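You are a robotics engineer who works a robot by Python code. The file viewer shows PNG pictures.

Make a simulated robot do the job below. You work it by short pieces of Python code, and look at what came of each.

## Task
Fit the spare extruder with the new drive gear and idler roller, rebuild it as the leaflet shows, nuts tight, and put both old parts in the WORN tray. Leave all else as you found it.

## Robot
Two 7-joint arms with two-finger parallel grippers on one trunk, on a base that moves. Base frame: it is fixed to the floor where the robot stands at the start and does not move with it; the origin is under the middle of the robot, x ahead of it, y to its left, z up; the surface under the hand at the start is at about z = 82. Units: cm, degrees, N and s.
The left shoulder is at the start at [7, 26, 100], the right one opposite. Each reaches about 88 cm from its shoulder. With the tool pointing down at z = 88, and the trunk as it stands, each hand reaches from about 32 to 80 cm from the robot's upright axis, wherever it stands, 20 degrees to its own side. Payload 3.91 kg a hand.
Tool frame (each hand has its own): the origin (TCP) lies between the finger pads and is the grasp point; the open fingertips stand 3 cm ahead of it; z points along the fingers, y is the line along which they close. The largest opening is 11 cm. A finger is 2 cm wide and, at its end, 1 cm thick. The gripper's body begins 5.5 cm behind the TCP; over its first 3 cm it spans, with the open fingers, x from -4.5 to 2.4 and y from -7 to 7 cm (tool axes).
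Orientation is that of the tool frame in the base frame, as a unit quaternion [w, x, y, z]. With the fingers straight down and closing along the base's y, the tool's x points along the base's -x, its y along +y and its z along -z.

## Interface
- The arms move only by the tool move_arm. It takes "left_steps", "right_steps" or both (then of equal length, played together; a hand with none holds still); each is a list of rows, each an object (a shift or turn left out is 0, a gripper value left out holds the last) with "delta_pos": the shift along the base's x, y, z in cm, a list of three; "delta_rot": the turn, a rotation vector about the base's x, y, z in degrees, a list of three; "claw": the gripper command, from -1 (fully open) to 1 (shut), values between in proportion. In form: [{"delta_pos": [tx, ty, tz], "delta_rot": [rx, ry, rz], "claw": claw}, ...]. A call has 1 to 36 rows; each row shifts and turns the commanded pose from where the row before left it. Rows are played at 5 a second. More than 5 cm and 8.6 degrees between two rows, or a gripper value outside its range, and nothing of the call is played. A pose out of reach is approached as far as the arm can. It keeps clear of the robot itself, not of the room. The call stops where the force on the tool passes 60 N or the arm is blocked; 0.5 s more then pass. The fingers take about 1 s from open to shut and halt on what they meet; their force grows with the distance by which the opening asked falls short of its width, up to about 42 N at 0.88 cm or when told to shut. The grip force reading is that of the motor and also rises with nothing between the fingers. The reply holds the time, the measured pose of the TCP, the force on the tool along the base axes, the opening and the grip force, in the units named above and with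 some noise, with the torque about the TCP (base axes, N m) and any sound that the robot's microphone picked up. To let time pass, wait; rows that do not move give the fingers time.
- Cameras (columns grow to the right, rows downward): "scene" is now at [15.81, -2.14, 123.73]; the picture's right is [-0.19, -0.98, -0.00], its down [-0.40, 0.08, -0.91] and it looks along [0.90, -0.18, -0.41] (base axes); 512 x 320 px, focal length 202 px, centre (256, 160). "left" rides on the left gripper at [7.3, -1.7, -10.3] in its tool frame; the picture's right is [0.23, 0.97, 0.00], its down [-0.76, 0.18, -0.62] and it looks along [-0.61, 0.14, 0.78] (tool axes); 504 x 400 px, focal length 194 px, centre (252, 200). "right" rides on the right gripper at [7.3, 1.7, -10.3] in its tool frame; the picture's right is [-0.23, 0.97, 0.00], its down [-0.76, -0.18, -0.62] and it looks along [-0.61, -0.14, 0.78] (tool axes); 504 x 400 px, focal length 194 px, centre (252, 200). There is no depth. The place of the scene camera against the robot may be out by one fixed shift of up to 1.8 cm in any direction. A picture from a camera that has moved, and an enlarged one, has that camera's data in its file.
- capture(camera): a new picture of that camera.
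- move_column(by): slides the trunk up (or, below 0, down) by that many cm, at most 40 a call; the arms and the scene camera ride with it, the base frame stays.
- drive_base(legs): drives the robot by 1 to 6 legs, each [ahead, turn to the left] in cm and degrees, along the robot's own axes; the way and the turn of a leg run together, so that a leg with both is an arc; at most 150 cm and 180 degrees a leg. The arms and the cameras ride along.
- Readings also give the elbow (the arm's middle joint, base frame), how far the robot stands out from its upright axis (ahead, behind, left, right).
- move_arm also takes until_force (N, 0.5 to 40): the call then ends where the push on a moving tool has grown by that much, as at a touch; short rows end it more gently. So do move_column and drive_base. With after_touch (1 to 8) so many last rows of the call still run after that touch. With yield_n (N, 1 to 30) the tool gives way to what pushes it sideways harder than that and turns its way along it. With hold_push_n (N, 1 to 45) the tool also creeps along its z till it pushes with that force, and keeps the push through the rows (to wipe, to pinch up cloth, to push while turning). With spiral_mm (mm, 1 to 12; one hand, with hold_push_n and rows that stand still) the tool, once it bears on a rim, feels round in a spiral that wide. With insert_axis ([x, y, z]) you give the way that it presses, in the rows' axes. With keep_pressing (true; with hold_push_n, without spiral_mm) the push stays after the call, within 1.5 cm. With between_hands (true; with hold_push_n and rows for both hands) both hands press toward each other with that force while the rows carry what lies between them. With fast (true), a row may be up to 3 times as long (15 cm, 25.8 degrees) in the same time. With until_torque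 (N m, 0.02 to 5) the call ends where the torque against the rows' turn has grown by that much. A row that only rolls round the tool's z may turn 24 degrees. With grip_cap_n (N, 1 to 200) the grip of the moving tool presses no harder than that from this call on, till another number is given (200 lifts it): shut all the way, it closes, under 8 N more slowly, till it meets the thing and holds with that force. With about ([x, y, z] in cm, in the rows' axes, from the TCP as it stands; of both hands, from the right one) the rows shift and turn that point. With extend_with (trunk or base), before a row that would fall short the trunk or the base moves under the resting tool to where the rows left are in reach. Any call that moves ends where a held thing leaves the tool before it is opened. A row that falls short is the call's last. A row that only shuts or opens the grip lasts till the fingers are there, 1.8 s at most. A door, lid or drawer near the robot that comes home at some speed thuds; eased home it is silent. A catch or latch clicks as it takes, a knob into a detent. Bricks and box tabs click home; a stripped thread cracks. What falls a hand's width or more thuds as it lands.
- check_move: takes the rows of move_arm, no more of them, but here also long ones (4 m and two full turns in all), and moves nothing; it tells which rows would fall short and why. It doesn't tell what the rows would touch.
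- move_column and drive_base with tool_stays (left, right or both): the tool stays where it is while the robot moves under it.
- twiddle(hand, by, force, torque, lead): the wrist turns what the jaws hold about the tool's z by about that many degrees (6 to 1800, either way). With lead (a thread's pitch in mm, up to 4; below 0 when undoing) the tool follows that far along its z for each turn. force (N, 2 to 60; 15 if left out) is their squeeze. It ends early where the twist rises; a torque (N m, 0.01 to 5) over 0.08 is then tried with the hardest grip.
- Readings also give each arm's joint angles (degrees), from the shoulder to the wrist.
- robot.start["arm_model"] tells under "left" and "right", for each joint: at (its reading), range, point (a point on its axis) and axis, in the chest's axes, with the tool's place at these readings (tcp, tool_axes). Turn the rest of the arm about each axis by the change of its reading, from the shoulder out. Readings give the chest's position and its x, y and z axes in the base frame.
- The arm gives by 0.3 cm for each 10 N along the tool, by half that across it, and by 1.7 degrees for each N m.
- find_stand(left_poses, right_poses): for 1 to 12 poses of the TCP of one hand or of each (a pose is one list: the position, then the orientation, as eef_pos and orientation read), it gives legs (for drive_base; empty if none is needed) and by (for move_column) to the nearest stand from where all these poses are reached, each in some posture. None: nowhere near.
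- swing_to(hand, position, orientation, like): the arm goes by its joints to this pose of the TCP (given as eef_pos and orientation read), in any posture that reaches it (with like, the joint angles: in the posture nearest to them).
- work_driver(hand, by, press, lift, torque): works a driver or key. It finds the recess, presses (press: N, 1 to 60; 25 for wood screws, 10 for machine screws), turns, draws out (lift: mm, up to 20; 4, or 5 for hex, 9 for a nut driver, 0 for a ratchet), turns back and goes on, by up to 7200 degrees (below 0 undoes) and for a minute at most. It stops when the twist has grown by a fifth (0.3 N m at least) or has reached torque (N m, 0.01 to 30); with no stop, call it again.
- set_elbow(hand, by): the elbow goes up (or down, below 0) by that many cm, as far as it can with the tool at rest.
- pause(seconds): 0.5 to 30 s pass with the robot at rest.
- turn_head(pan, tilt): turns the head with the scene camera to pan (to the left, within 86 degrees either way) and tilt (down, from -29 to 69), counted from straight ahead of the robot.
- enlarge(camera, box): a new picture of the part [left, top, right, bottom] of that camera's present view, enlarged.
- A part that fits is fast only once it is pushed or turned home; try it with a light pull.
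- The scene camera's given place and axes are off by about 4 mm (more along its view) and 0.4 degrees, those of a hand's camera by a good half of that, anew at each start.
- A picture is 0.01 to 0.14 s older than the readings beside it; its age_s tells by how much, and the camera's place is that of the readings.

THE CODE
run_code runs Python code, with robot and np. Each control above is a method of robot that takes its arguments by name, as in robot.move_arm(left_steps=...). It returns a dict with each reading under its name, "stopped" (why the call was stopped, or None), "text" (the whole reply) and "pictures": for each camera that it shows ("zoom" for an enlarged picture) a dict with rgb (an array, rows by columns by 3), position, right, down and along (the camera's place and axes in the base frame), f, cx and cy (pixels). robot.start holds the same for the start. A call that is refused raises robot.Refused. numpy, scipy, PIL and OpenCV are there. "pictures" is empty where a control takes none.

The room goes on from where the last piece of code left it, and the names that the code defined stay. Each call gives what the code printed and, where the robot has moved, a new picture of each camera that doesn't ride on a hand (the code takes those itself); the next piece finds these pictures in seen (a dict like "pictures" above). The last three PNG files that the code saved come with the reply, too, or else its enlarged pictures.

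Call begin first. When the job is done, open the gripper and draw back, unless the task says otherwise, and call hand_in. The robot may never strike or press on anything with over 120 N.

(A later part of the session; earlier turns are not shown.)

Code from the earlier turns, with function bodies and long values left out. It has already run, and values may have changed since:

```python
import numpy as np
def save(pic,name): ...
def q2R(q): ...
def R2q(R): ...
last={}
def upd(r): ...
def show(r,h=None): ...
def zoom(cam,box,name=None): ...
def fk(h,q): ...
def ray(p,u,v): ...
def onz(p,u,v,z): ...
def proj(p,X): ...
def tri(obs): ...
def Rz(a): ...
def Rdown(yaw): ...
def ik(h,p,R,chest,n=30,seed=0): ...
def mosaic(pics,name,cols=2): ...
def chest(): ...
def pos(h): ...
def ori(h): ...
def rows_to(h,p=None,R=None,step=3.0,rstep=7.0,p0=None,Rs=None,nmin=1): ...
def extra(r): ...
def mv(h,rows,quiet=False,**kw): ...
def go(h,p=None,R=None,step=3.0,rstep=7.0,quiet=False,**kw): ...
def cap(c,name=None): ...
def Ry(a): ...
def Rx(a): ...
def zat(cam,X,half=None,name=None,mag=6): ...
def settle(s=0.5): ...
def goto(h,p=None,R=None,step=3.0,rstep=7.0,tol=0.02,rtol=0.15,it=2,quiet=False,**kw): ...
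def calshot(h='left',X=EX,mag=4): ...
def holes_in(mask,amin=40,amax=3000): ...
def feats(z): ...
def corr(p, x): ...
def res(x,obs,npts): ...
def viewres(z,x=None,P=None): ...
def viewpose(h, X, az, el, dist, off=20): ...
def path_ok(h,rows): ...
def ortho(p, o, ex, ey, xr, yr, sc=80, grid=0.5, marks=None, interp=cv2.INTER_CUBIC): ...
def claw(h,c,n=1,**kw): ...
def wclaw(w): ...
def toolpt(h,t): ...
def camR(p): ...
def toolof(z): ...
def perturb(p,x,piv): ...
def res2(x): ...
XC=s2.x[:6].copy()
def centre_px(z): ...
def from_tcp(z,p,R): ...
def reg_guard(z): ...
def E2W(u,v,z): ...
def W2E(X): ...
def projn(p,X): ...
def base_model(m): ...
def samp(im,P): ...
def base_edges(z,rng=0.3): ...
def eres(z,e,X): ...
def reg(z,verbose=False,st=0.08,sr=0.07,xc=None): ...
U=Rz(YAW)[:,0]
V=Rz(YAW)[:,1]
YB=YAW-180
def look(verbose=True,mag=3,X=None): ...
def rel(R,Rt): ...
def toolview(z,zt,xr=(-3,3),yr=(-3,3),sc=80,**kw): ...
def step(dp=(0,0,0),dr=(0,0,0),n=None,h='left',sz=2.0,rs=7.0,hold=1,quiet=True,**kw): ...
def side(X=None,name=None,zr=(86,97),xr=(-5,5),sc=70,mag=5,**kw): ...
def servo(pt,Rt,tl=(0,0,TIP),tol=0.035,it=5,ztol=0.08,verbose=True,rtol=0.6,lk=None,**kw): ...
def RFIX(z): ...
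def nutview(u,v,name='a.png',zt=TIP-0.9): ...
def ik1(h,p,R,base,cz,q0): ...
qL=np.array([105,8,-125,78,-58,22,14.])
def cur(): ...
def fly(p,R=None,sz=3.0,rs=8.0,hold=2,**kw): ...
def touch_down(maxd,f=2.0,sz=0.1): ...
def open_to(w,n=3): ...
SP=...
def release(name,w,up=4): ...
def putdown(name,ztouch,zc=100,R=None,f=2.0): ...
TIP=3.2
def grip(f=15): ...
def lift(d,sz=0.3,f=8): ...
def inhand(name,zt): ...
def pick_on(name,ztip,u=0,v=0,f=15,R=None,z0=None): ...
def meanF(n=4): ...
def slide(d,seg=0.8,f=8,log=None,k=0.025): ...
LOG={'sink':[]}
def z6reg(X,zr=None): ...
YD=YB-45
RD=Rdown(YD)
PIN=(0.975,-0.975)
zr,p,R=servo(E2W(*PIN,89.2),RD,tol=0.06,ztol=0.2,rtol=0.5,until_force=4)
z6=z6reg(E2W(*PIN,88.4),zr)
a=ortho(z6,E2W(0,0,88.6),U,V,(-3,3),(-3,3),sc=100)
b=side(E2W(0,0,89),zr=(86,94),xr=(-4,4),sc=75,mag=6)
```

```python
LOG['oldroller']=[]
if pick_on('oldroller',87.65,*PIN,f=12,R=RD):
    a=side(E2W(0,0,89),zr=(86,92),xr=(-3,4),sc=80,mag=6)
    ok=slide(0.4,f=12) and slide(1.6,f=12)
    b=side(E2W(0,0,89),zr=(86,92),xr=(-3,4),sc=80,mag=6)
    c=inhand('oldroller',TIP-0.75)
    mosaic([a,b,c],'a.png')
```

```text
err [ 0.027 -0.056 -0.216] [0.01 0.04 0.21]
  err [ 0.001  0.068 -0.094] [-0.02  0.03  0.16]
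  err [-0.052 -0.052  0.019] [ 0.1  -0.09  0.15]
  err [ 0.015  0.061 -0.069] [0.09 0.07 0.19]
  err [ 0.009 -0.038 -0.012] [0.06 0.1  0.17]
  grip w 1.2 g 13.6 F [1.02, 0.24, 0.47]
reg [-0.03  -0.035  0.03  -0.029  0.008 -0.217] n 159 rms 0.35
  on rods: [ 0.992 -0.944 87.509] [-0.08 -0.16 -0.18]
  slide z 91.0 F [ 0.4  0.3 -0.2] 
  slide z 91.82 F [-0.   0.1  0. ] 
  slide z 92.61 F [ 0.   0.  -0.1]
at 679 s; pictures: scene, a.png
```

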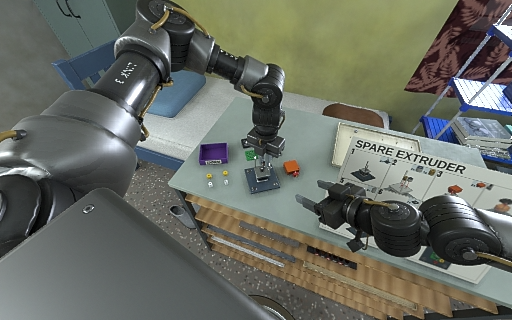

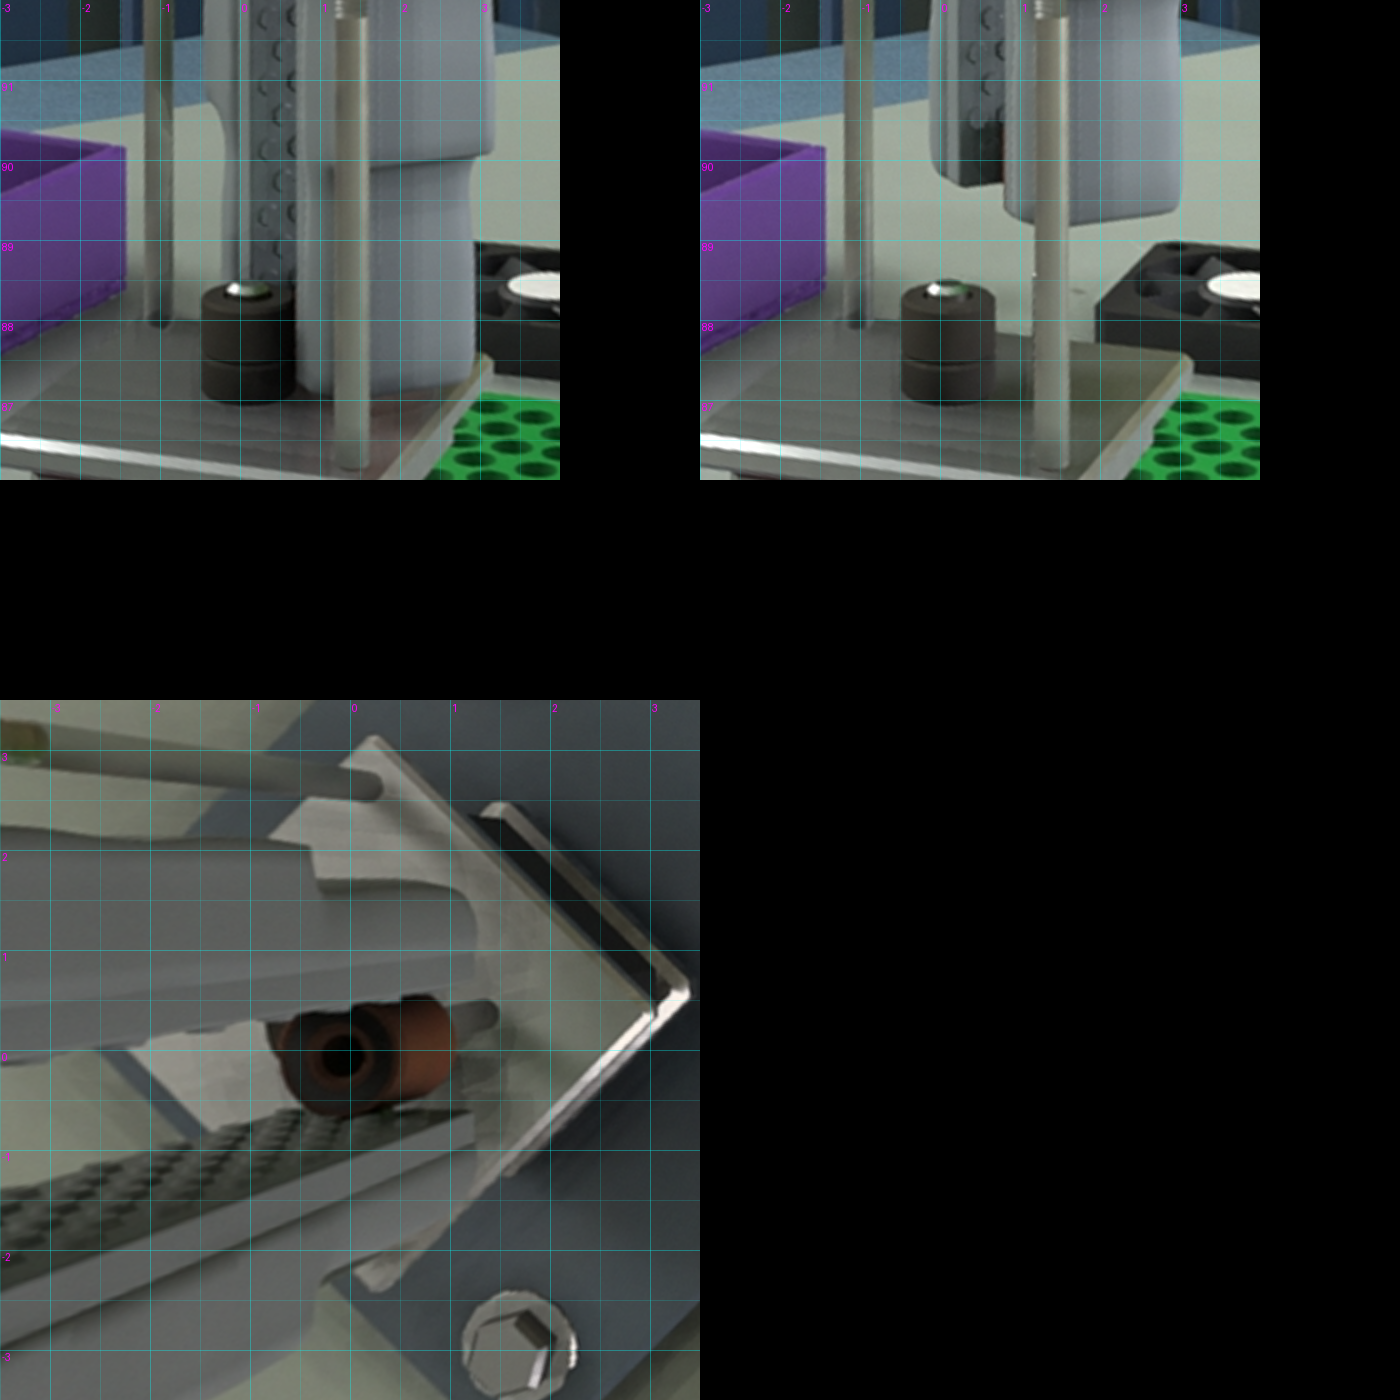

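```python
step([0,0,6.5],sz=0.8,until_force=5)
fly([64.8,33.3,99],Rdown(-158)); fly([64.8,33.3,93],Rdown(-158))
z=zat('left',[64.8,33.3,83],mag=2); 
mosaic([ortho(z,[64.8,33.3,82.2],Rz(22)[:,0],Rz(22)[:,1],(-8,8),(-8,8),sc=40,grid=1)],'a.png',1)
```

```text
at 685 s; pictures: scene, a.png
```

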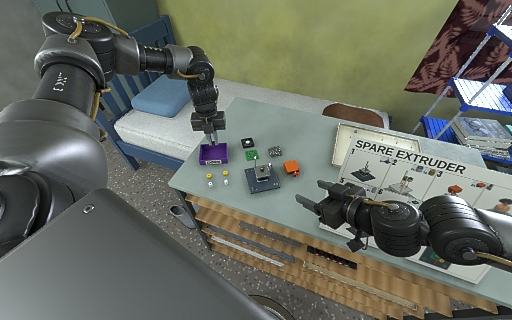

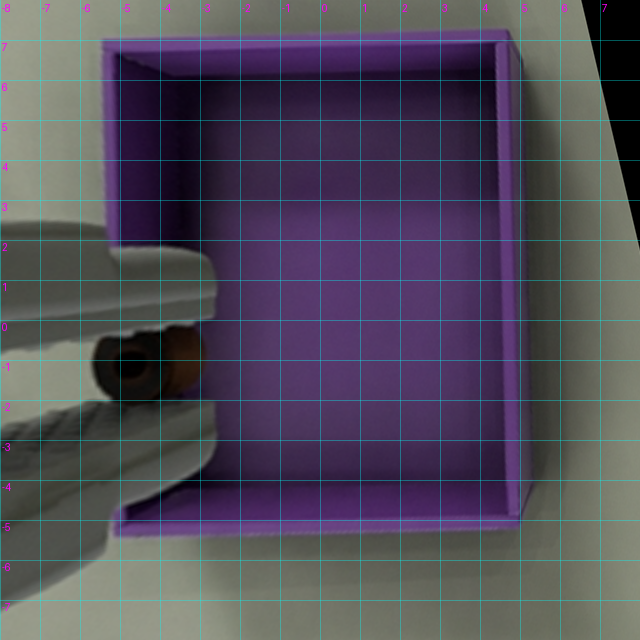

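```python
def worn(a,b,z): return np.array([64.8,33.3,z])+a*Rz(22)[:,0]+b*Rz(22)[:,1]
def to_worn(a,b):
    Rw=Rdown(-158)
    fly(worn(a,b,92),Rw); fly(worn(a,b,86.6),Rw,sz=1.0,until_force=4)
    if touch_down(1.8):
        open_to(2.2); step([0,0,1.5],sz=0.6,hold=0); step([0,0,6])
        z=zat('left',worn(0.7,1,83),mag=2.5); save(z,'b.png'); fly(worn(a,b,100),Rw); return True
    return False
if to_worn(0.7,-0.6):
    open_to(1.8,1); fly(E2W(0,0,99),RD)
    zr,p,R=servo(E2W(0,0,94.2),RD,tol=0.05,ztol=0.2,rtol=0.5)
    step([0,0,-1.8],sz=0.4,until_force=3)
    a=side(E2W(0,0,92),zr=(86,96),xr=(-4,4),sc=70,mag=5)
    z=zat('left',toolpt('left',[0,0,2]),mag=3); mosaic([a,z],'a.png')
```

```text
> stopped in row 12 (left hand): the force on the tool changed by as much as was asked; the commanded pose now lies on the row's line, as far along as the tool got
  touch: True z 85.62 F [-0.18, 0.16, 0.69] w 1.19
  err [-0.143 -0.035 -1.929] [-0.32  0.05  0.03]
  err [-0.089  0.002  0.005] [-0.27  0.01 -0.01]
  err [-0.01  -0.008  0.012] [-0.26  0.01  0.  ]
at 703 s; pictures: scene, b.png, a.png
```

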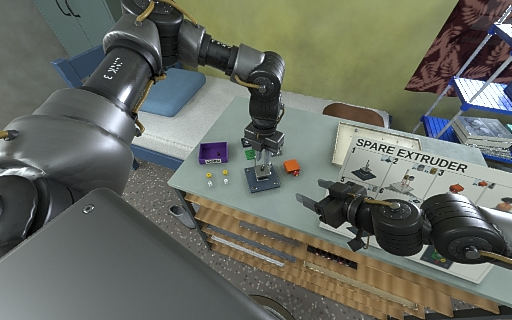

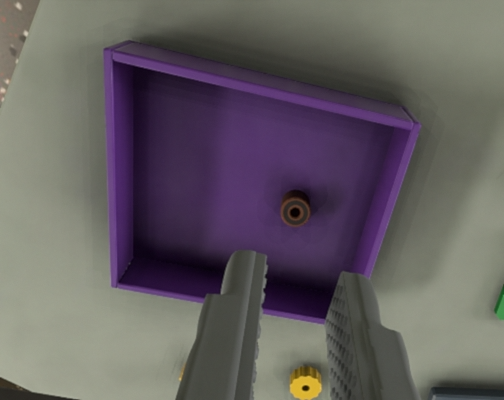

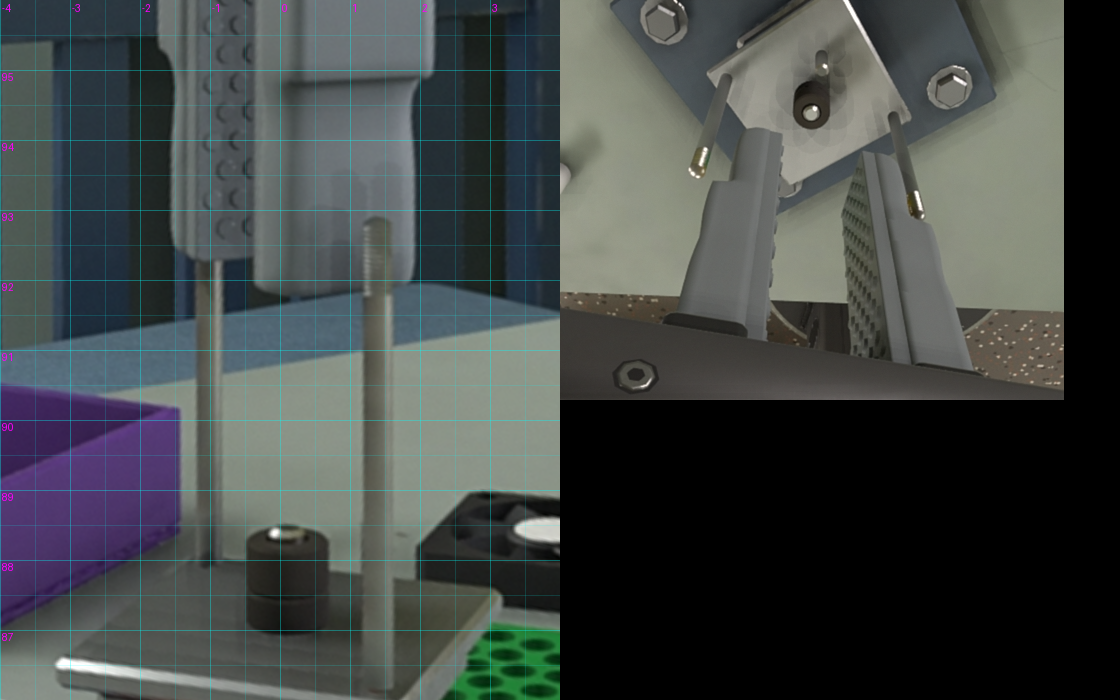

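```python
step([0,0,-3.2],sz=0.4,until_force=3)
servo(E2W(0,0,89.2),RD,tol=0.06,ztol=0.2,rtol=0.5,until_force=3)
if pick_on('oldgear',87.7,0,0,f=12,R=RD):
    ok=slide(0.4,f=12) and slide(1.6,f=12)
    b=side(E2W(0,0,89),zr=(86,92),xr=(-3,4),sc=100,mag=6)
    c=inhand('oldgear',TIP-0.9)
    mosaic([b,c],'a.png')
```

```text
err [0.054 0.061 0.044] [-0.24 -0.01  0.02]
  err [-0.018  0.088 -0.05 ] [-0.22  0.02  0.01]
  err [ 0.03  -0.03  -0.026] [-0.21 -0.03 -0.01]
  err [ 0.016 -0.024 -0.177] [-0.33  0.02 -0.03]
  err [ 0.001 -0.014 -0.05 ] [-0.25 -0.   -0.01]
  grip w 1.11 g 20.2 F [0.97, 0.31, 0.13]
reg [-0.144  0.094  0.111  0.005  0.035 -0.145] n 174 rms 0.3
  on rods: [ 0.018  0.016 87.658] [ 0.25 -0.02  0.03]
  slide z 91.19 F [0.2 0.2 0. ] 
  slide z 91.89 F [ 0.1  0.3 -0.2] 
  slide z 92.8 F [ 0.1 -0.  -0.1]
at 719 s; pictures: scene, a.png
```

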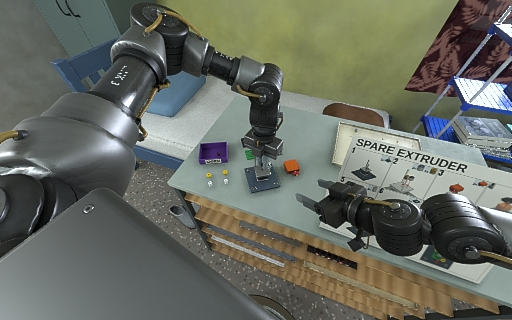

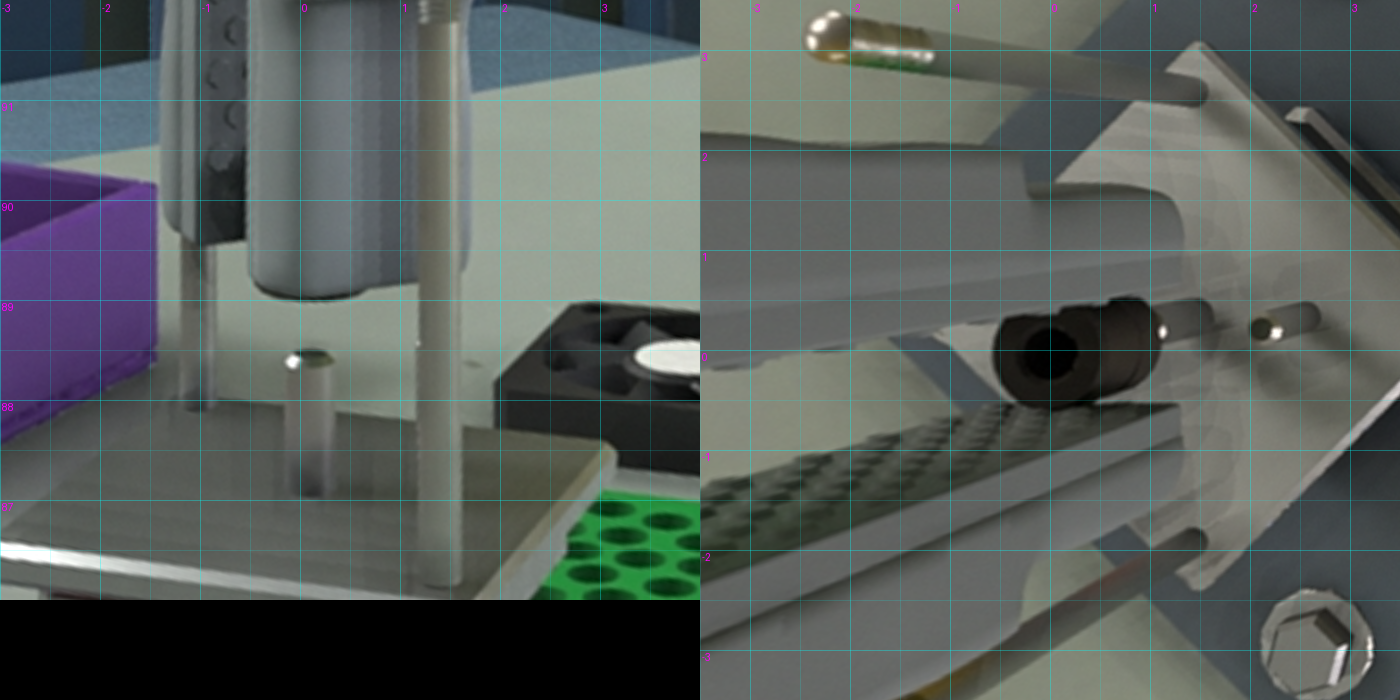

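```python
step([0,0,6.5],sz=0.6,until_force=4)
fly(worn(0.7,3,99.5),Rdown(-158))
to_worn(0.7,3.0)
fly(E2W(0,0,104),Rdown(YB))
for base,cz in [((12,-3,-45),120),((14,-8,-45),120),((14,-15,-45),120),((14,-15,-60),120),((10,-15,-60),120)]:
    print(base,cz)
    for P_ in [(82,-21,86),(98,-21,86),(98,-21,92),(60,12,95)]:
        print('  ',P_,ik1('left',np.array(P_),Rdown(-200),base,cz,qL))
print(robot.find_stand(left_poses=[[82,-21,86]+R2q(Rdown(-180)),[98,-21,86]+R2q(Rdown(-180))])['text'])
zs=zat('scene',[30,0,20],mag=1.3,name='a.png')
```

```text
> stopped in row 11 (left hand): the force on the tool changed by as much as was asked; the commanded pose now lies on the row's line, as far along as the tool got
  touch: True z 85.55 F [-0.17, -0.32, 0.67] w 1.11
(12, -3, -45) 120
   (82, -21, 86) (0.0, 18, array([  94.,   31., -120.,   65.,  -66.,   15.,  -29.]), array([ 71.,  -1., 121.]))
   (98, -21, 86) (4.61, 0, array([  86.,   19., -147.,   19.,  -50.,   49.,  -41.]), array([ 68.,  -8., 115.]))
   (98, -21, 92) (4.4, 0, array([  93.,   19., -147.,   21.,  -57.,   50.,  -45.]), array([ 69.,  -8., 119.]))
   (60, 12, 95) (3.84, 0, array([ 143.,   84., -147.,  144.,  -84.,    3.,   -8.]), array([ 66.,  33., 123.]))
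(14, -8, -45) 120
   (82, -21, 86) (0.0, 18, array([  96.,   40., -119.,   80.,  -66.,    8.,  -24.]), array([ 75.,  -0., 122.]))
   (98, -21, 86) (1.65, 0, array([  87.,   21., -147.,   20.,  -54.,   50.,  -46.]), array([ 71., -11., 115.]))
   (98, -21, 92) (1.5, 0, array([  93.,   22., -147.,   23.,  -62.,   51.,  -51.]), array([ 72., -11., 120.]))
   (60, 12, 95) (7.67, 0, array([ 136.,   86., -147.,  144.,  -84.,   -1.,   -9.]), array([ 67.,  29., 121.]))
(14, -15, -45) 120
   (82, -21, 86) (0.0, 16, array([  97.,   51., -118.,   90.,  -67.,    4.,  -27.]), array([ 75.,  -0., 122.]))
   (98, -21, 86) (0.0, 1, array([  89.,   29., -145.,   27.,  -56.,   47.,  -51.]), array([ 73., -14., 117.]))
   (98, -21, 92) (0.0, 1, array([  97.,   30., -145.,   31.,  -63.,   46.,  -56.]), array([ 73., -13., 121.]))
   (60, 12, 95) (0.74, 0, array([-13., 137., -71., 144.,  -0.,  -8., -51.]), array([ 62.,  13., 145.]))
(14, -15, -60) 120
   (82, -21, 86) (0.0, 10, array([  93.,   78., -109.,  102.,  -73.,   -3.,  -27.]), array([ 77.,   1., 119.]))
   (98, -21, 86) (0.0, 13, array([  91.,   62., -117.,   48.,  -70.,   18.,  -61.]), array([ 78.,  -9., 119.]))
   (98, -21, 92) (0.0, 8, array([ 104.,   63., -126.,   52.,  -75.,   19.,  -60.]), array([ 78.,  -9., 123.]))
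   (60, 12, 95) (0.0, 1, array([ -17.,  129., -113.,  143.,   34.,   -5.,  -71.]), array([ 69.,   3., 141.]))
(10, -15, -60) 120
   (82, -21, 86) (0.0, 11, array([  94.,   76., -111.,   91.,  -73.,    0.,  -35.]), array([ 73.,  -0., 120.]))
   (98, -21, 86) (0.0, 6, array([  88.,   50., -140.,   26.,  -60.,   44.,  -61.]), array([ 73., -16., 117.]))
   (98, -21, 92) (0.0, 4, array([  98.,   51., -143.,   29.,  -68.,   43.,  -66.]), array([ 73., -16., 121.]))
   (60, 12, 95) (0.0, 7, array([ -18.,  132., -105.,  137.,   30.,   -0.,  -62.]), array([ 66.,   2., 142.]))
legs: [[0.0, -45.0], [21.21, 0.0], [0.0, 15.0]]
by: -10.0
at 739 s; pictures: scene, b.png, a.png
```

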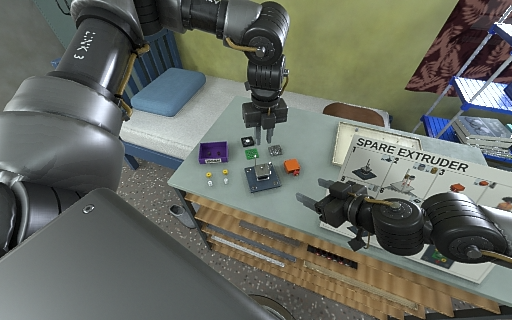

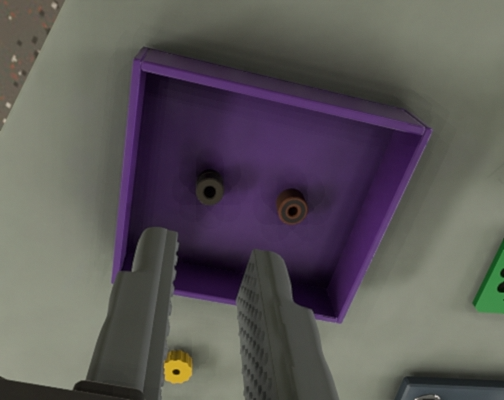

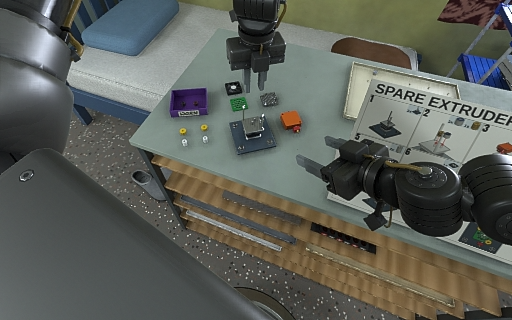

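```python
ims=[]
for pan,tilt in [(-86,45),(-86,10),(0,69),(-40,60)]:
    upd(robot.turn_head(pan=pan,tilt=tilt)); ims.append(cap('scene'))
mosaic(ims,'a.png'); print(last['stands out'],last['robot x, y, heading'])
DOWN=ims[2]
```

```text
[56.2, 28.4, 53.5, 43.8] [3.87, 0.03, -14.9]
at 746 s; pictures: scene, a.png
```

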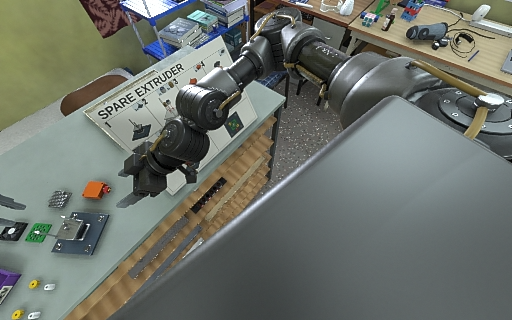

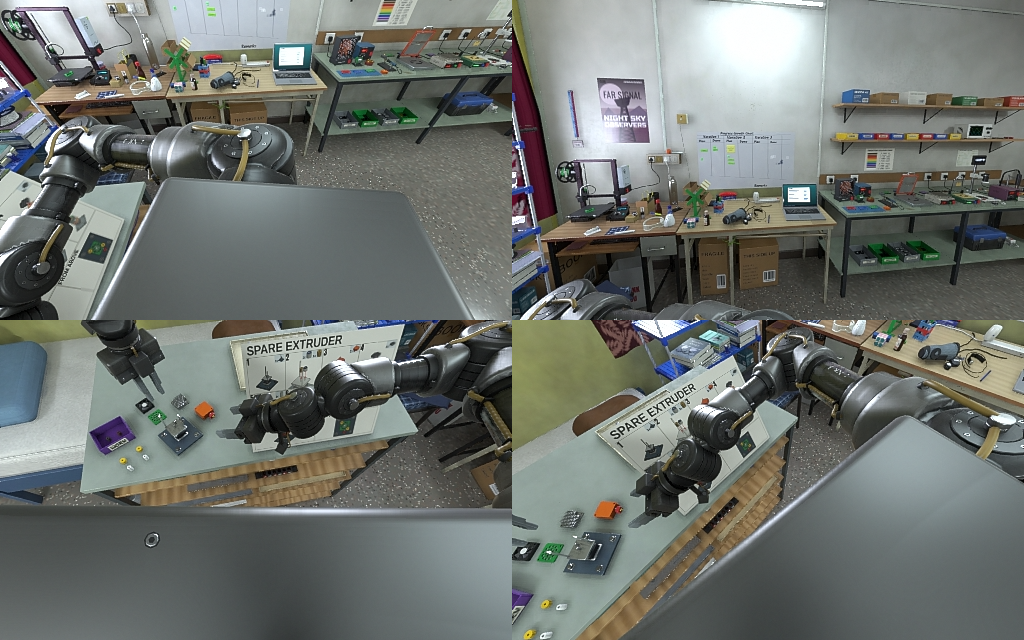

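```python
RVIEW=(pos('right').copy(),ori('right').copy(),list(last['right_joint angles']))
upd(robot.turn_head(pan=10,tilt=45))
rows=rows_to('right',[42,-12,101],Rdown(52)@Ry(-35)); 
if path_ok('right',rows): mv('right',rows); settle()
rows=rows_to('right',[33,-30,99],Rdown(60))
if path_ok('right',rows): mv('right',rows); settle()
print(last['right_elbow'],last['stands out'])
BV=cap('right','a.png')
```

```text
t 749.2 stopped: None
right [41.69, -12.28, 101.06] [0.271, -0.419, 0.856, 0.132] F [-0.2, 0.9, -0.2] T [-0.01, 0.0, 0.03] w 7.01 g 0.1 J [99.1, 20.2, -107.6, 134.7, -46.6, -27.9, 127.9]
t 751.6 stopped: None
right [33.26, -29.83, 98.91] [0.001, -0.498, 0.867, -0.001] F [-0.2, 1.0, 0.3] T [-0.04, 0.0, -0.02] w 7.01 g 0.1 J [110.5, 28.2, -118.2, 141.0, -64.9, -2.2, 123.0]
[31.91, -50.81, 135.84] [56.2, 28.4, 53.5, 49.2]
at 752 s; pictures: scene, a.png
```

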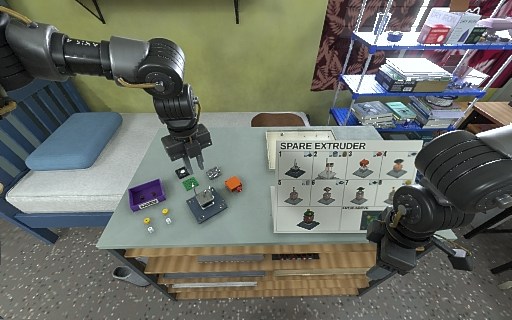

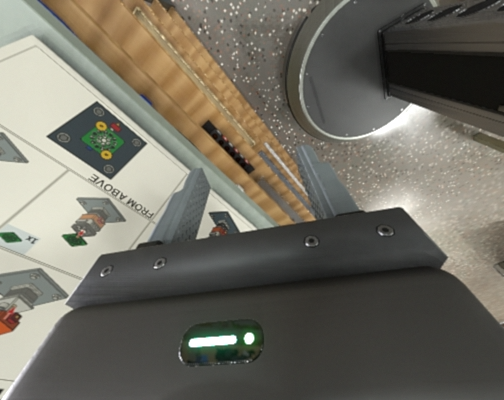

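```python
for zz in (10,20,28):
    print(zz,'base',[np.round(np.linalg.norm(onz(BV,u,v,zz)[:2]-[3.9,-0.3]),1) for u,v in [(287,90),(296,118),(300,30),(330,143)]],'shelf',[onz(BV,u,v,zz)[:2].round(1) for u,v in [(296,158),(240,90),(168,0)]])
print('table edge',[onz(BV,u,v,82)[:2].round(1) for u,v in [(130,87),(45,0),(270,215)]])
Rb=Rz(-15); pk=np.array([3.9,-0.5,0])+Rb@np.array([42,46,115.]); print(pk)
print(ik1('left',pk,Rdown(-150),(3.9,-0.5,-15),chest()[2],qL))
for base in [(13,-13,-60),(12,-14,-55),(12,-16,-60)]:
  for P_ in [(82,-21,86),(98,-21,86),(98,-21,95),(75,-15,115)]:
    print(base,P_,ik1('left',np.array(P_),Rdown(-190),base,121,qL))
```

```text
10 base [np.float64(27.0), np.float64(27.6), np.float64(27.3), np.float64(31.1)] shelf [array([43.9, 16.7]), array([ 42.9, -28. ]), array([ 41.5, -65.7])]
20 base [np.float64(28.2), np.float64(27.6), np.float64(28.7), np.float64(27.5)] shelf [array([42.3, 11.5]), array([ 41.4, -28.8]), array([ 40.1, -62.6])]
28 base [np.float64(29.3), np.float64(27.8), np.float64(29.8), np.float64(25.2)] shelf [array([41. ,  7.2]), array([ 40.2, -29.4]), array([ 39. , -60.2])]
table edge [array([ 41.7, -42.9]), array([ 40.6, -52.1]), array([ 42.9, -14.8])]
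[ 56.37456078  33.06218811 115.        ]
(0.0, 2, array([ 149.,   57., -141.,  114.,  -81.,   27.,    0.]), array([ 38.,  49., 143.]))
(13, -13, -60) (82, -21, 86) (0.0, 12, array([  92.,   74., -111.,   97.,  -71.,   -2.,  -18.]), array([ 76.,   0., 120.]))
(13, -13, -60) (98, -21, 86) (0.0, 15, array([  88.,   56., -120.,   39.,  -68.,   23.,  -53.]), array([ 77., -11., 119.]))
(13, -13, -60) (98, -21, 95) (0.0, 8, array([ 105.,   57., -131.,   45.,  -76.,   25.,  -52.]), array([ 77., -10., 125.]))
(13, -13, -60) (75, -15, 115) (7.76, 0, array([ 164.,   61., -147.,  125.,  -84.,   29.,    9.]), array([ 71.,   3., 139.]))
(12, -14, -55) (82, -21, 86) (0.0, 14, array([  94.,   66., -114.,   92.,  -69.,    1.,  -20.]), array([ 75.,  -0., 121.]))
(12, -14, -55) (98, -21, 86) (0.0, 10, array([  88.,   43., -136.,   28.,  -61.,   40.,  -49.]), array([ 74., -14., 118.]))
(12, -14, -55) (98, -21, 95) (0.0, 7, array([ 101.,   45., -140.,   34.,  -71.,   39.,  -53.]), array([ 74., -13., 124.]))
(12, -14, -55) (75, -15, 115) (4.19, 0, array([ 160.,   60., -147.,  117.,  -84.,   29.,   -3.]), array([ 69.,   6., 139.]))
(12, -16, -60) (82, -21, 86) (0.0, 11, array([  89.,   78., -107.,   97.,  -72.,   -2.,  -22.]), array([ 75.,   0., 120.]))
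(12, -16, -60) (98, -21, 86) (0.0, 15, array([  88.,   58., -121.,   36.,  -68.,   25.,  -56.]), array([ 76., -13., 119.]))
(12, -16, -60) (98, -21, 95) (0.0, 7, array([ 105.,   59., -131.,   42.,  -76.,   26.,  -57.]), array([ 76., -12., 125.]))
(12, -16, -60) (75, -15, 115) (10.78, 0, array([ 164.,   62., -147.,  127.,  -84.,   28.,   10.]), array([ 70.,   0., 139.]))
at 752 s; pictures: none, as the robot has not moved
```

```python
fly([63.8,30,104],Rdown(-150))
r=upd(robot.move_column(by=12)); extra(r); print(r['chest position'],r['left_eef_pos'],r['left_elbow'])
r=upd(robot.drive_base(legs=[[0,-45]])); extra(r); print(r['robot x, y, heading'],r['left_eef_pos'],r['right_eef_pos'],r['stopped'])
if not r['stopped']:
    r=upd(robot.drive_base(legs=[[15,0]])); extra(r); print(r['robot x, y, heading'],r['left_eef_pos'],r['right_eef_pos'],r['stopped'])
upd(robot.turn_head(pan=50,tilt=48)); show(last)
cap('left','a.png')
```

```text
[3.94, -0.44, 136.8] [63.98, 30.01, 115.78] [46.21, 45.29, 147.15]
[3.74, -0.85, -60.1] [67.87, -21.54, 115.89] [3.93, -41.91, 110.98] None
[11.19, -13.66, -60.1] [75.38, -34.7, 115.79] [11.25, -55.13, 110.94] None
t 762.0 stopped: None
left [75.19, -34.57, 115.91] [0.003, 0.991, -0.134, 0.0] F [0.0, -0.2, -0.4] T [0.0, 0.04, 0.01] w 2.21 g 0.1 J [119.2, 54.3, -125.7, 99.5, -75.7, 14.5, -3.5]
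right [11.21, -54.99, 111.02] [-0.001, -0.124, 0.992, -0.002] F [0.0, 0.0, -0.1] T [0.01, 0.0, -0.01] w 7.01 g 0.1 J [111.3, 27.7, -119.2, 140.9, -64.0, -2.0, 123.5]
at 762 s; pictures: scene, a.png
```

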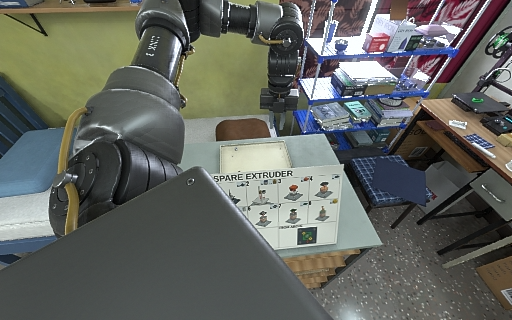

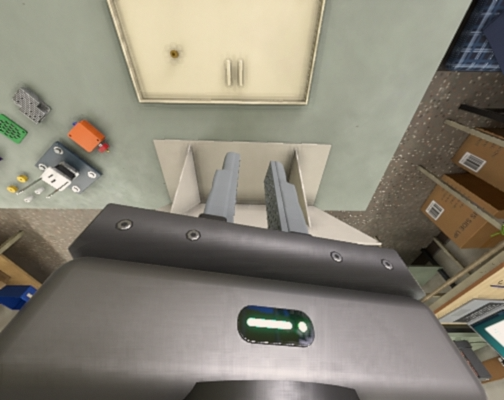

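```python
B2=(11.19,-13.66,-60.1)
for P_ in [(77,1,86),(77,-2,86),(78,-4,86),(77,1,95)]:
    print(P_,ik1('left',np.array(P_),Rdown(-190),B2,121,np.array([92,74,-111,97,-71,-2,-18.])),ik1('left',np.array(P_),Rdown(-190),(3.9,-0.5,-15),124,qL))
RT=Rdown(-185)
fly([84,-24,113],RT); print(last['left_elbow'],last['left_joint angles'])
r=upd(robot.move_column(by=-14,until_force=8)); extra(r); print(r['chest position'],r['left_eef_pos'],r['left_elbow'])
fly([82.2,-21,93],RT); print(last['left_elbow'],last['left_joint angles'])
G1=zat('left',[82.2,-21,83],mag=6,name='a.png'); cap('left','b.png')
```

```text
(77, 1, 86) (0.0, 31, array([ 13., 110., -65., 112., -36.,   2., -31.]), array([ 68.,  12., 131.])) (0.23, 0, array([  84.,   -4., -147.,   22.,  -53.,   47.,  -39.]), array([ 52.,   9., 117.]))
(77, -2, 86) (0.0, 31, array([  9., 108., -57., 113., -41.,   1., -27.]), array([ 69.,  11., 130.])) (1.07, 0, array([  84.,   -7., -147.,   22.,  -52.,   46.,  -36.]), array([ 51.,   7., 117.]))
(78, -4, 86) (0.0, 33, array([  4., 106., -48., 111., -44.,   1., -26.]), array([ 70.,  10., 130.])) (2.36, 0, array([  84.,   -8., -147.,   21.,  -51.,   46.,  -34.]), array([ 51.,   7., 117.]))
(77, 1, 95) (0.0, 26, array([ 21., 120., -61., 117., -46.,  10., -30.]), array([ 65.,  14., 137.])) (0.0, 5, array([  96.,   -1., -142.,   34.,  -60.,   45.,  -40.]), array([ 53.,  11., 126.]))
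[74.57, -2.36, 143.71] [122.7, 67.9, -132.5, 91.0, -78.0, 11.5, -15.0]
[11.41, -13.51, 122.97] [83.91, -24.01, 98.98] [74.48, -2.47, 129.71]
[74.45, 0.57, 126.81] [115.5, 73.6, -131.8, 97.2, -71.9, 4.7, -13.2]
at 774 s; pictures: scene, a.png, b.png
```

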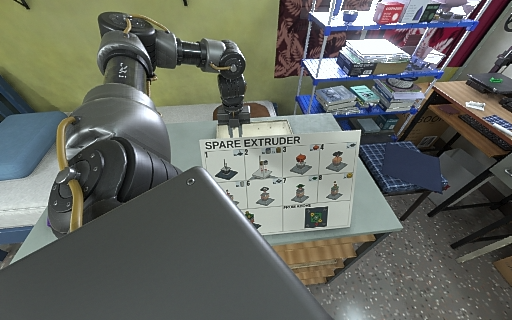

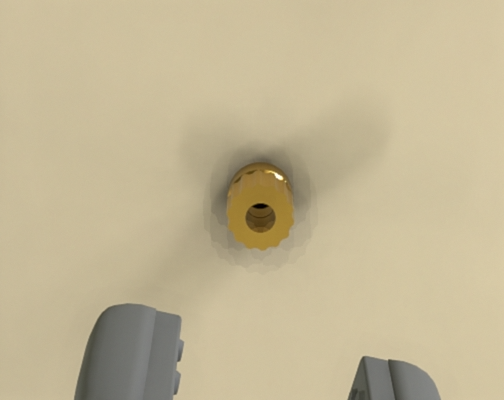

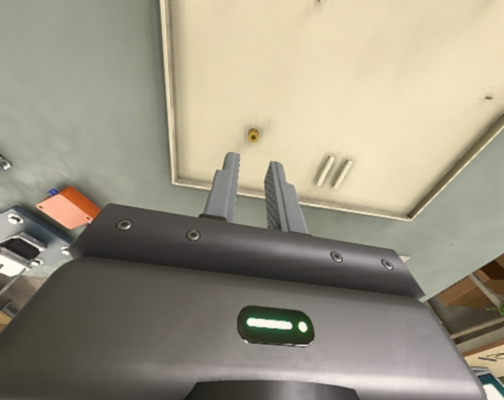

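```python
def tool_xy(z,u,v,zt):
    z=corr(z,XC); p,R=toolof(z); o,d=ray(z,u,v); o=R.T@(o-p); d=R.T@d; return (o+d*(zt-o[2])/d[2])[:2]
Xg=onz(corr(G1,XC),260.5,217.5,83.5); print(Xg)
open_to(2.8,1)
fly([Xg[0],Xg[1],88.2],RT,sz=1.0,until_force=4)
G2=zat('left',Xg,mag=6); print(last['left_elbow'])
mosaic([G2,ortho(corr(G2,XC),[*Xg[:2],83.5],ori('left')[:,0],-ori('left')[:,1],(-2,2),(-2,2),sc=100)],'a.png')
print(cur()[0]-Xg)
```

```text
[ 82.12664465 -21.08032368  83.5       ]
[75.17, -0.7, 123.97]
[0.03220978 0.05159808 4.67000213]
at 778 s; pictures: scene, a.png
```

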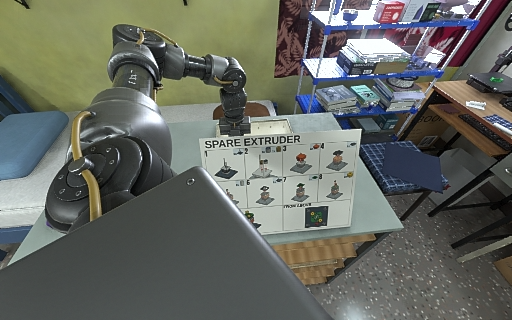

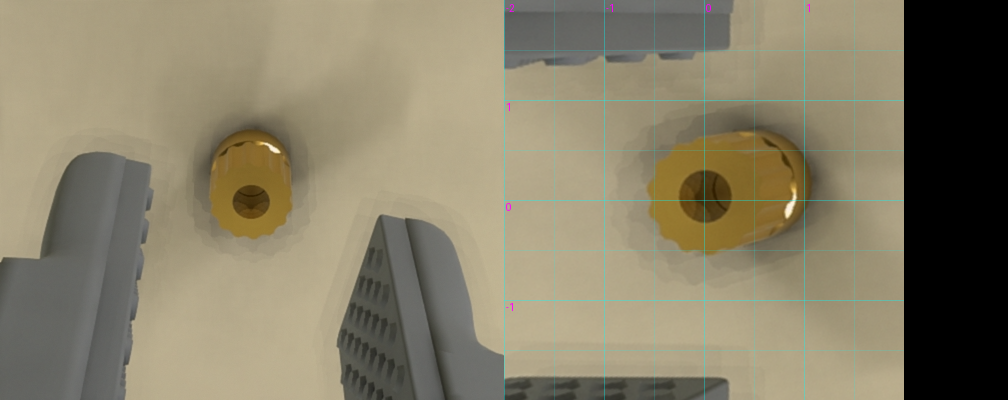

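```python
step([0,0,-2.2],sz=0.5,until_force=3)
touch_down(1.6); zfl=cur()[0][2]; print('floor tcp z',zfl)
step([0,0,0.45],hold=2)
def tv(zt,mag=6,r=2,sc=120):
    z=zat('left',toolpt('left',[0,0,zt]),mag=mag); return toolview(corr(z,XC),zt,xr=(-r,r),yr=(-r,r),sc=sc)
print(cur()[0][2]-zfl)
mosaic([tv(TIP-0.9)],'a.png',1)
```

```text
> stopped in row 9 (left hand): the force on the tool changed by as much as was asked; the commanded pose now lies on the row's line, as far along as the tool got
  touch: True z 85.41 F [0.19, -0.28, 0.72] w 2.84
floor tcp z 85.3645403807748
0.4967202836328113
at 783 s; pictures: scene, a.png
```

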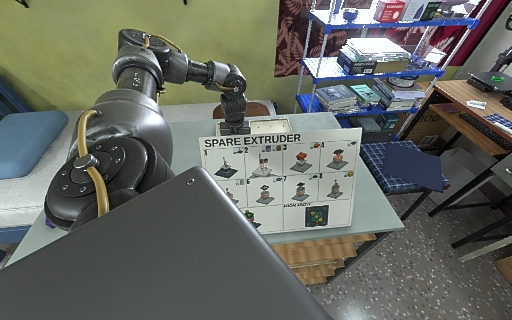

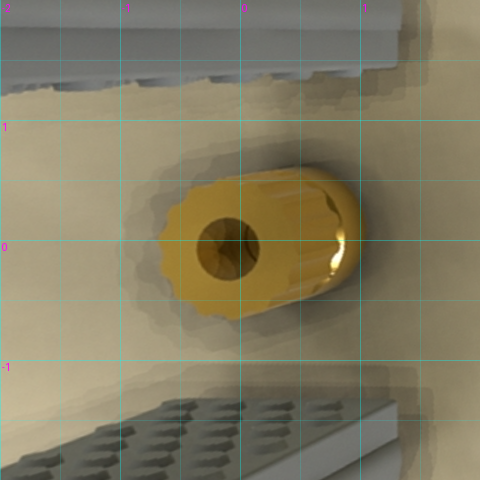

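```python
def grip2(f=20):
    claw('left',1,n=3,grip_cap_n=6); w=last['left_width']
    r=claw('left',1,n=4,grip_cap_n=f); print('  grip w',w,r['left_width'],'g',r['left_gripper_force'],'F',r.get('left_mean force'))
grip2(20)
GR={'gear':cur()[1]}; print(np.round(GR['gear'][:,2],4))
a=tv(TIP-0.9)
slide(1.2,seg=0.6); step([0,0,4])
b=tv(TIP-0.9); mosaic([a,b],'a.png')
```

```text
grip w 1.14 1.13 g 17.3 F [-0.03, 0.38, 0.19]
[-0.0032  0.0021 -1.    ]
  slide z 86.46 F [-0.   0.1 -0.3] 
  slide z 87.02 F [ 0.1 -0.4  0. ]
at 793 s; pictures: scene, a.png
```

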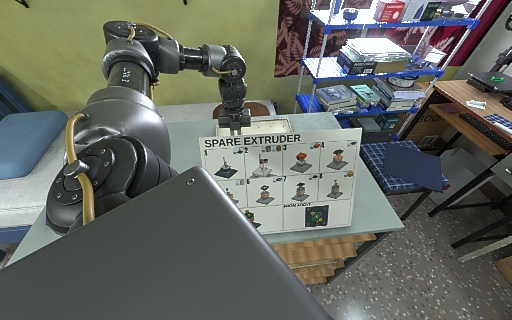

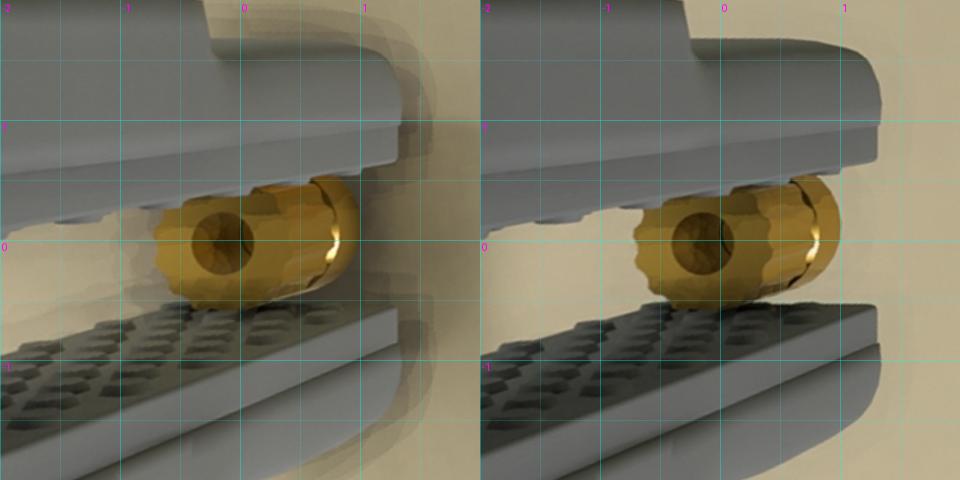

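```python
a=zoom('scene',[205,145,290,198]); b=zoom('scene',[275,142,360,195]); c=zoom('scene',[275,170,360,223]); d=zoom('scene',[275,190,360,243])
mosaic([a,b,c,d],'a.png')
def back_home():
    fly([82,-24,99],Rdown(-185))
    r=upd(robot.move_column(by=137-chest()[2])); extra(r)
    fly([77,-33,115],Rdown(-195)); print(last['left_elbow'],last['left_width'])
    r=upd(robot.drive_base(legs=[[-15,0],[0,45]])); extra(r); print(r['robot x, y, heading'],r['left_eef_pos'],r['right_eef_pos'],r['stopped'])
    r=upd(robot.move_column(by=125-chest()[2])); extra(r)
    upd(robot.turn_head(pan=32,tilt=50))
    fly(E2W(0,0,102),RD); show(last)
back_home()
mosaic([tv(TIP-0.9)],'b.png',1)
```

```text
[74.01, -9.57, 145.96] 1.13
[3.4, -0.26, -16.1] [64.16, 31.6, 115.23] [32.7, -30.0, 111.38] None
t 806.8 stopped: None
left [59.8, 12.72, 102.03] [0.004, 0.993, -0.118, -0.002] F [-0.7, 1.4, -0.3] T [-0.01, -0.03, -0.03] w 1.13 g 17.6 J [112.6, 36.4, -119.1, 109.3, -69.5, 12.3, -17.2]
right [32.67, -29.86, 99.82] [0.0, -0.487, 0.874, -0.002] F [-0.6, -0.6, 0.5] T [-0.03, 0.03, -0.01] w 7.01 g 0.2 J [112.3, 28.0, -118.3, 141.1, -64.3, -0.6, 123.8]
at 807 s; pictures: scene, a.png, b.png
```

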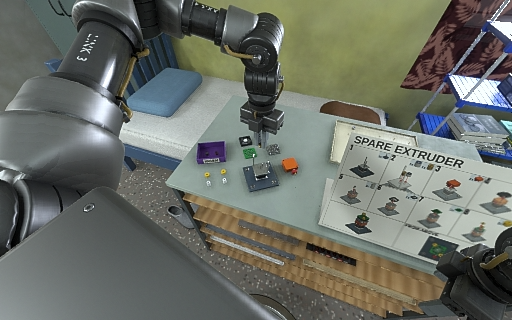

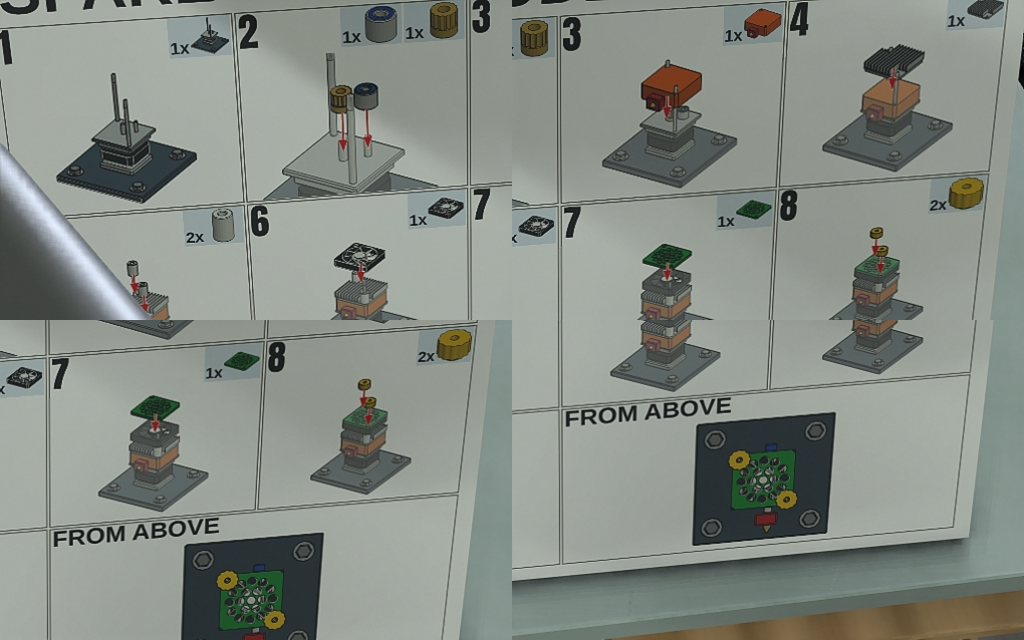

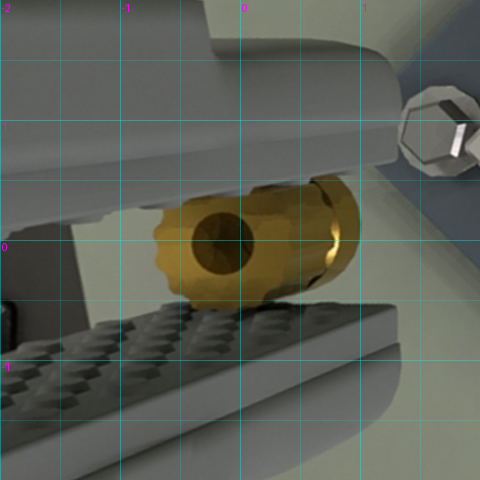

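```python
def right_in():
    pR,RR=viewpose('right',E2W(0,0,89),42,7,35,off=17)
    rows=rows_to('right',[39,-14,100],Rdown(48)@Ry(-40))
    if not path_ok('right',rows): return
    mv('right',rows,quiet=True); settle()
    rows=rows_to('right',pR,RR,step=2)
    if not path_ok('right',rows): return
    mv('right',rows,until_force=6); settle(); print(last['right_elbow'])
def right_out():
    rows=rows_to('right',[39,-14,100],Rdown(48)@Ry(-40))
    if not path_ok('right',rows): return False
    mv('right',rows,quiet=True); settle()
    rows=rows_to('right',[33,-30,99],Rdown(60))
    if not path_ok('right',rows): return False
    mv('right',rows); settle(); return True
right_in()
TL=(-0.15,-0.03,TIP+0.48)
zr,p,R=servo(E2W(0,0,94.2),RD,tl=TL,tol=0.06,ztol=0.2,rtol=0.4)
step([0,0,-4.6],sz=0.5,until_force=3)
zr,p,R=servo(E2W(0,0,89.1),RD,tl=TL,tol=0.03,ztol=0.1,rtol=0.5,until_force=3)
b=side(E2W(0,0,89),zr=(86.5,91.5),xr=(-3,3),sc=120,mag=6)
mosaic([b,tv(TIP+0.9,r=2.5)],'a.png')
```

```text
t 814.5 stopped: None
right [44.37, -3.55, 95.6] [0.508, -0.306, 0.781, 0.196] F [0.1, 0.0, 0.8] T [0.0, -0.01, 0.0] w 7.01 g 0.0 J [47.3, 22.8, -89.9, 125.8, 2.4, -51.8, 52.5]
[25.16, -45.75, 100.51]
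  err [-0.088 -0.167 -4.213] [ 0.11 -0.15  0.27]
  err [0.093 0.007 0.071] [0.11 0.21 0.26]
  err [0.02  0.038 0.023] [0.11 0.18 0.22]
  err [ 0.074  0.001 -0.561] [0.03 0.04 0.26]
  err [-0.023  0.063 -0.024] [0.14 0.16 0.23]
  err [-0.01  -0.049  0.018] [0.14 0.1  0.26]
  err [-0.028 -0.052 -0.058] [0.16 0.03 0.25]
  err [ 0.073  0.036 -0.049] [0.15 0.08 0.25]
  err [ 0.048 -0.057 -0.016] [0.1  0.16 0.25]
at 823 s; pictures: scene, a.png
```

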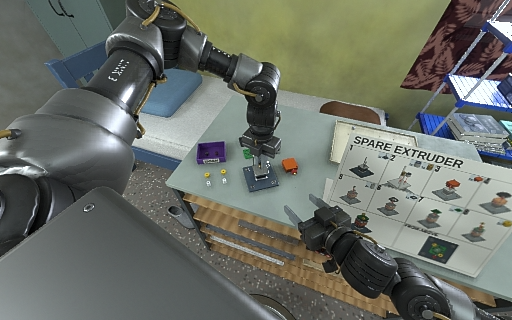

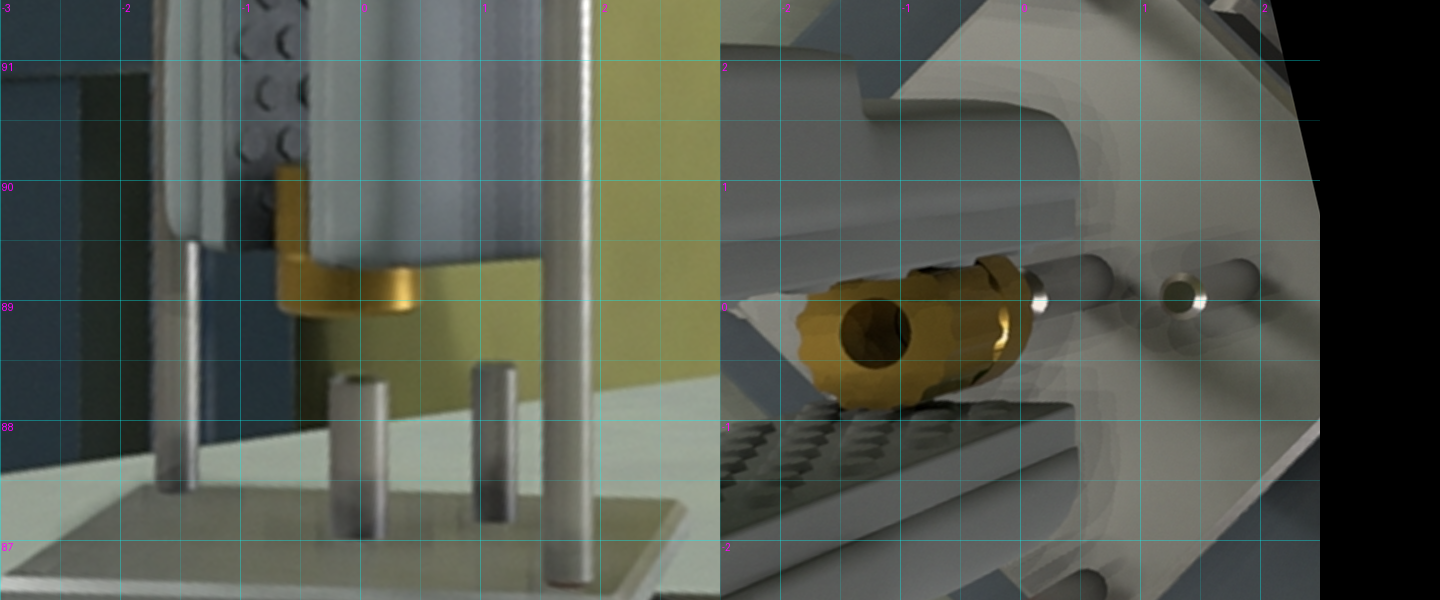

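```python
TL=(-0.235,0.03,TIP+0.48)
zr,p,R=servo(E2W(0,0,88.72),RD,tl=TL,tol=0.04,ztol=0.08,rtol=0.5,until_force=3,it=7)
b=side(E2W(0,0,89),zr=(86.5,90.5),xr=(-2,2),sc=150,mag=6)
mosaic([b,tv(TIP+0.65,r=2,sc=150)],'a.png')
```

```text
err [ 0.151 -0.074 -0.399] [0.1  0.16 0.26]
  err [-0.042 -0.002  0.016] [0.12 0.16 0.22]
  err [-0.012 -0.016  0.006] [0.11 0.16 0.27]
at 825 s; pictures: scene, a.png
```

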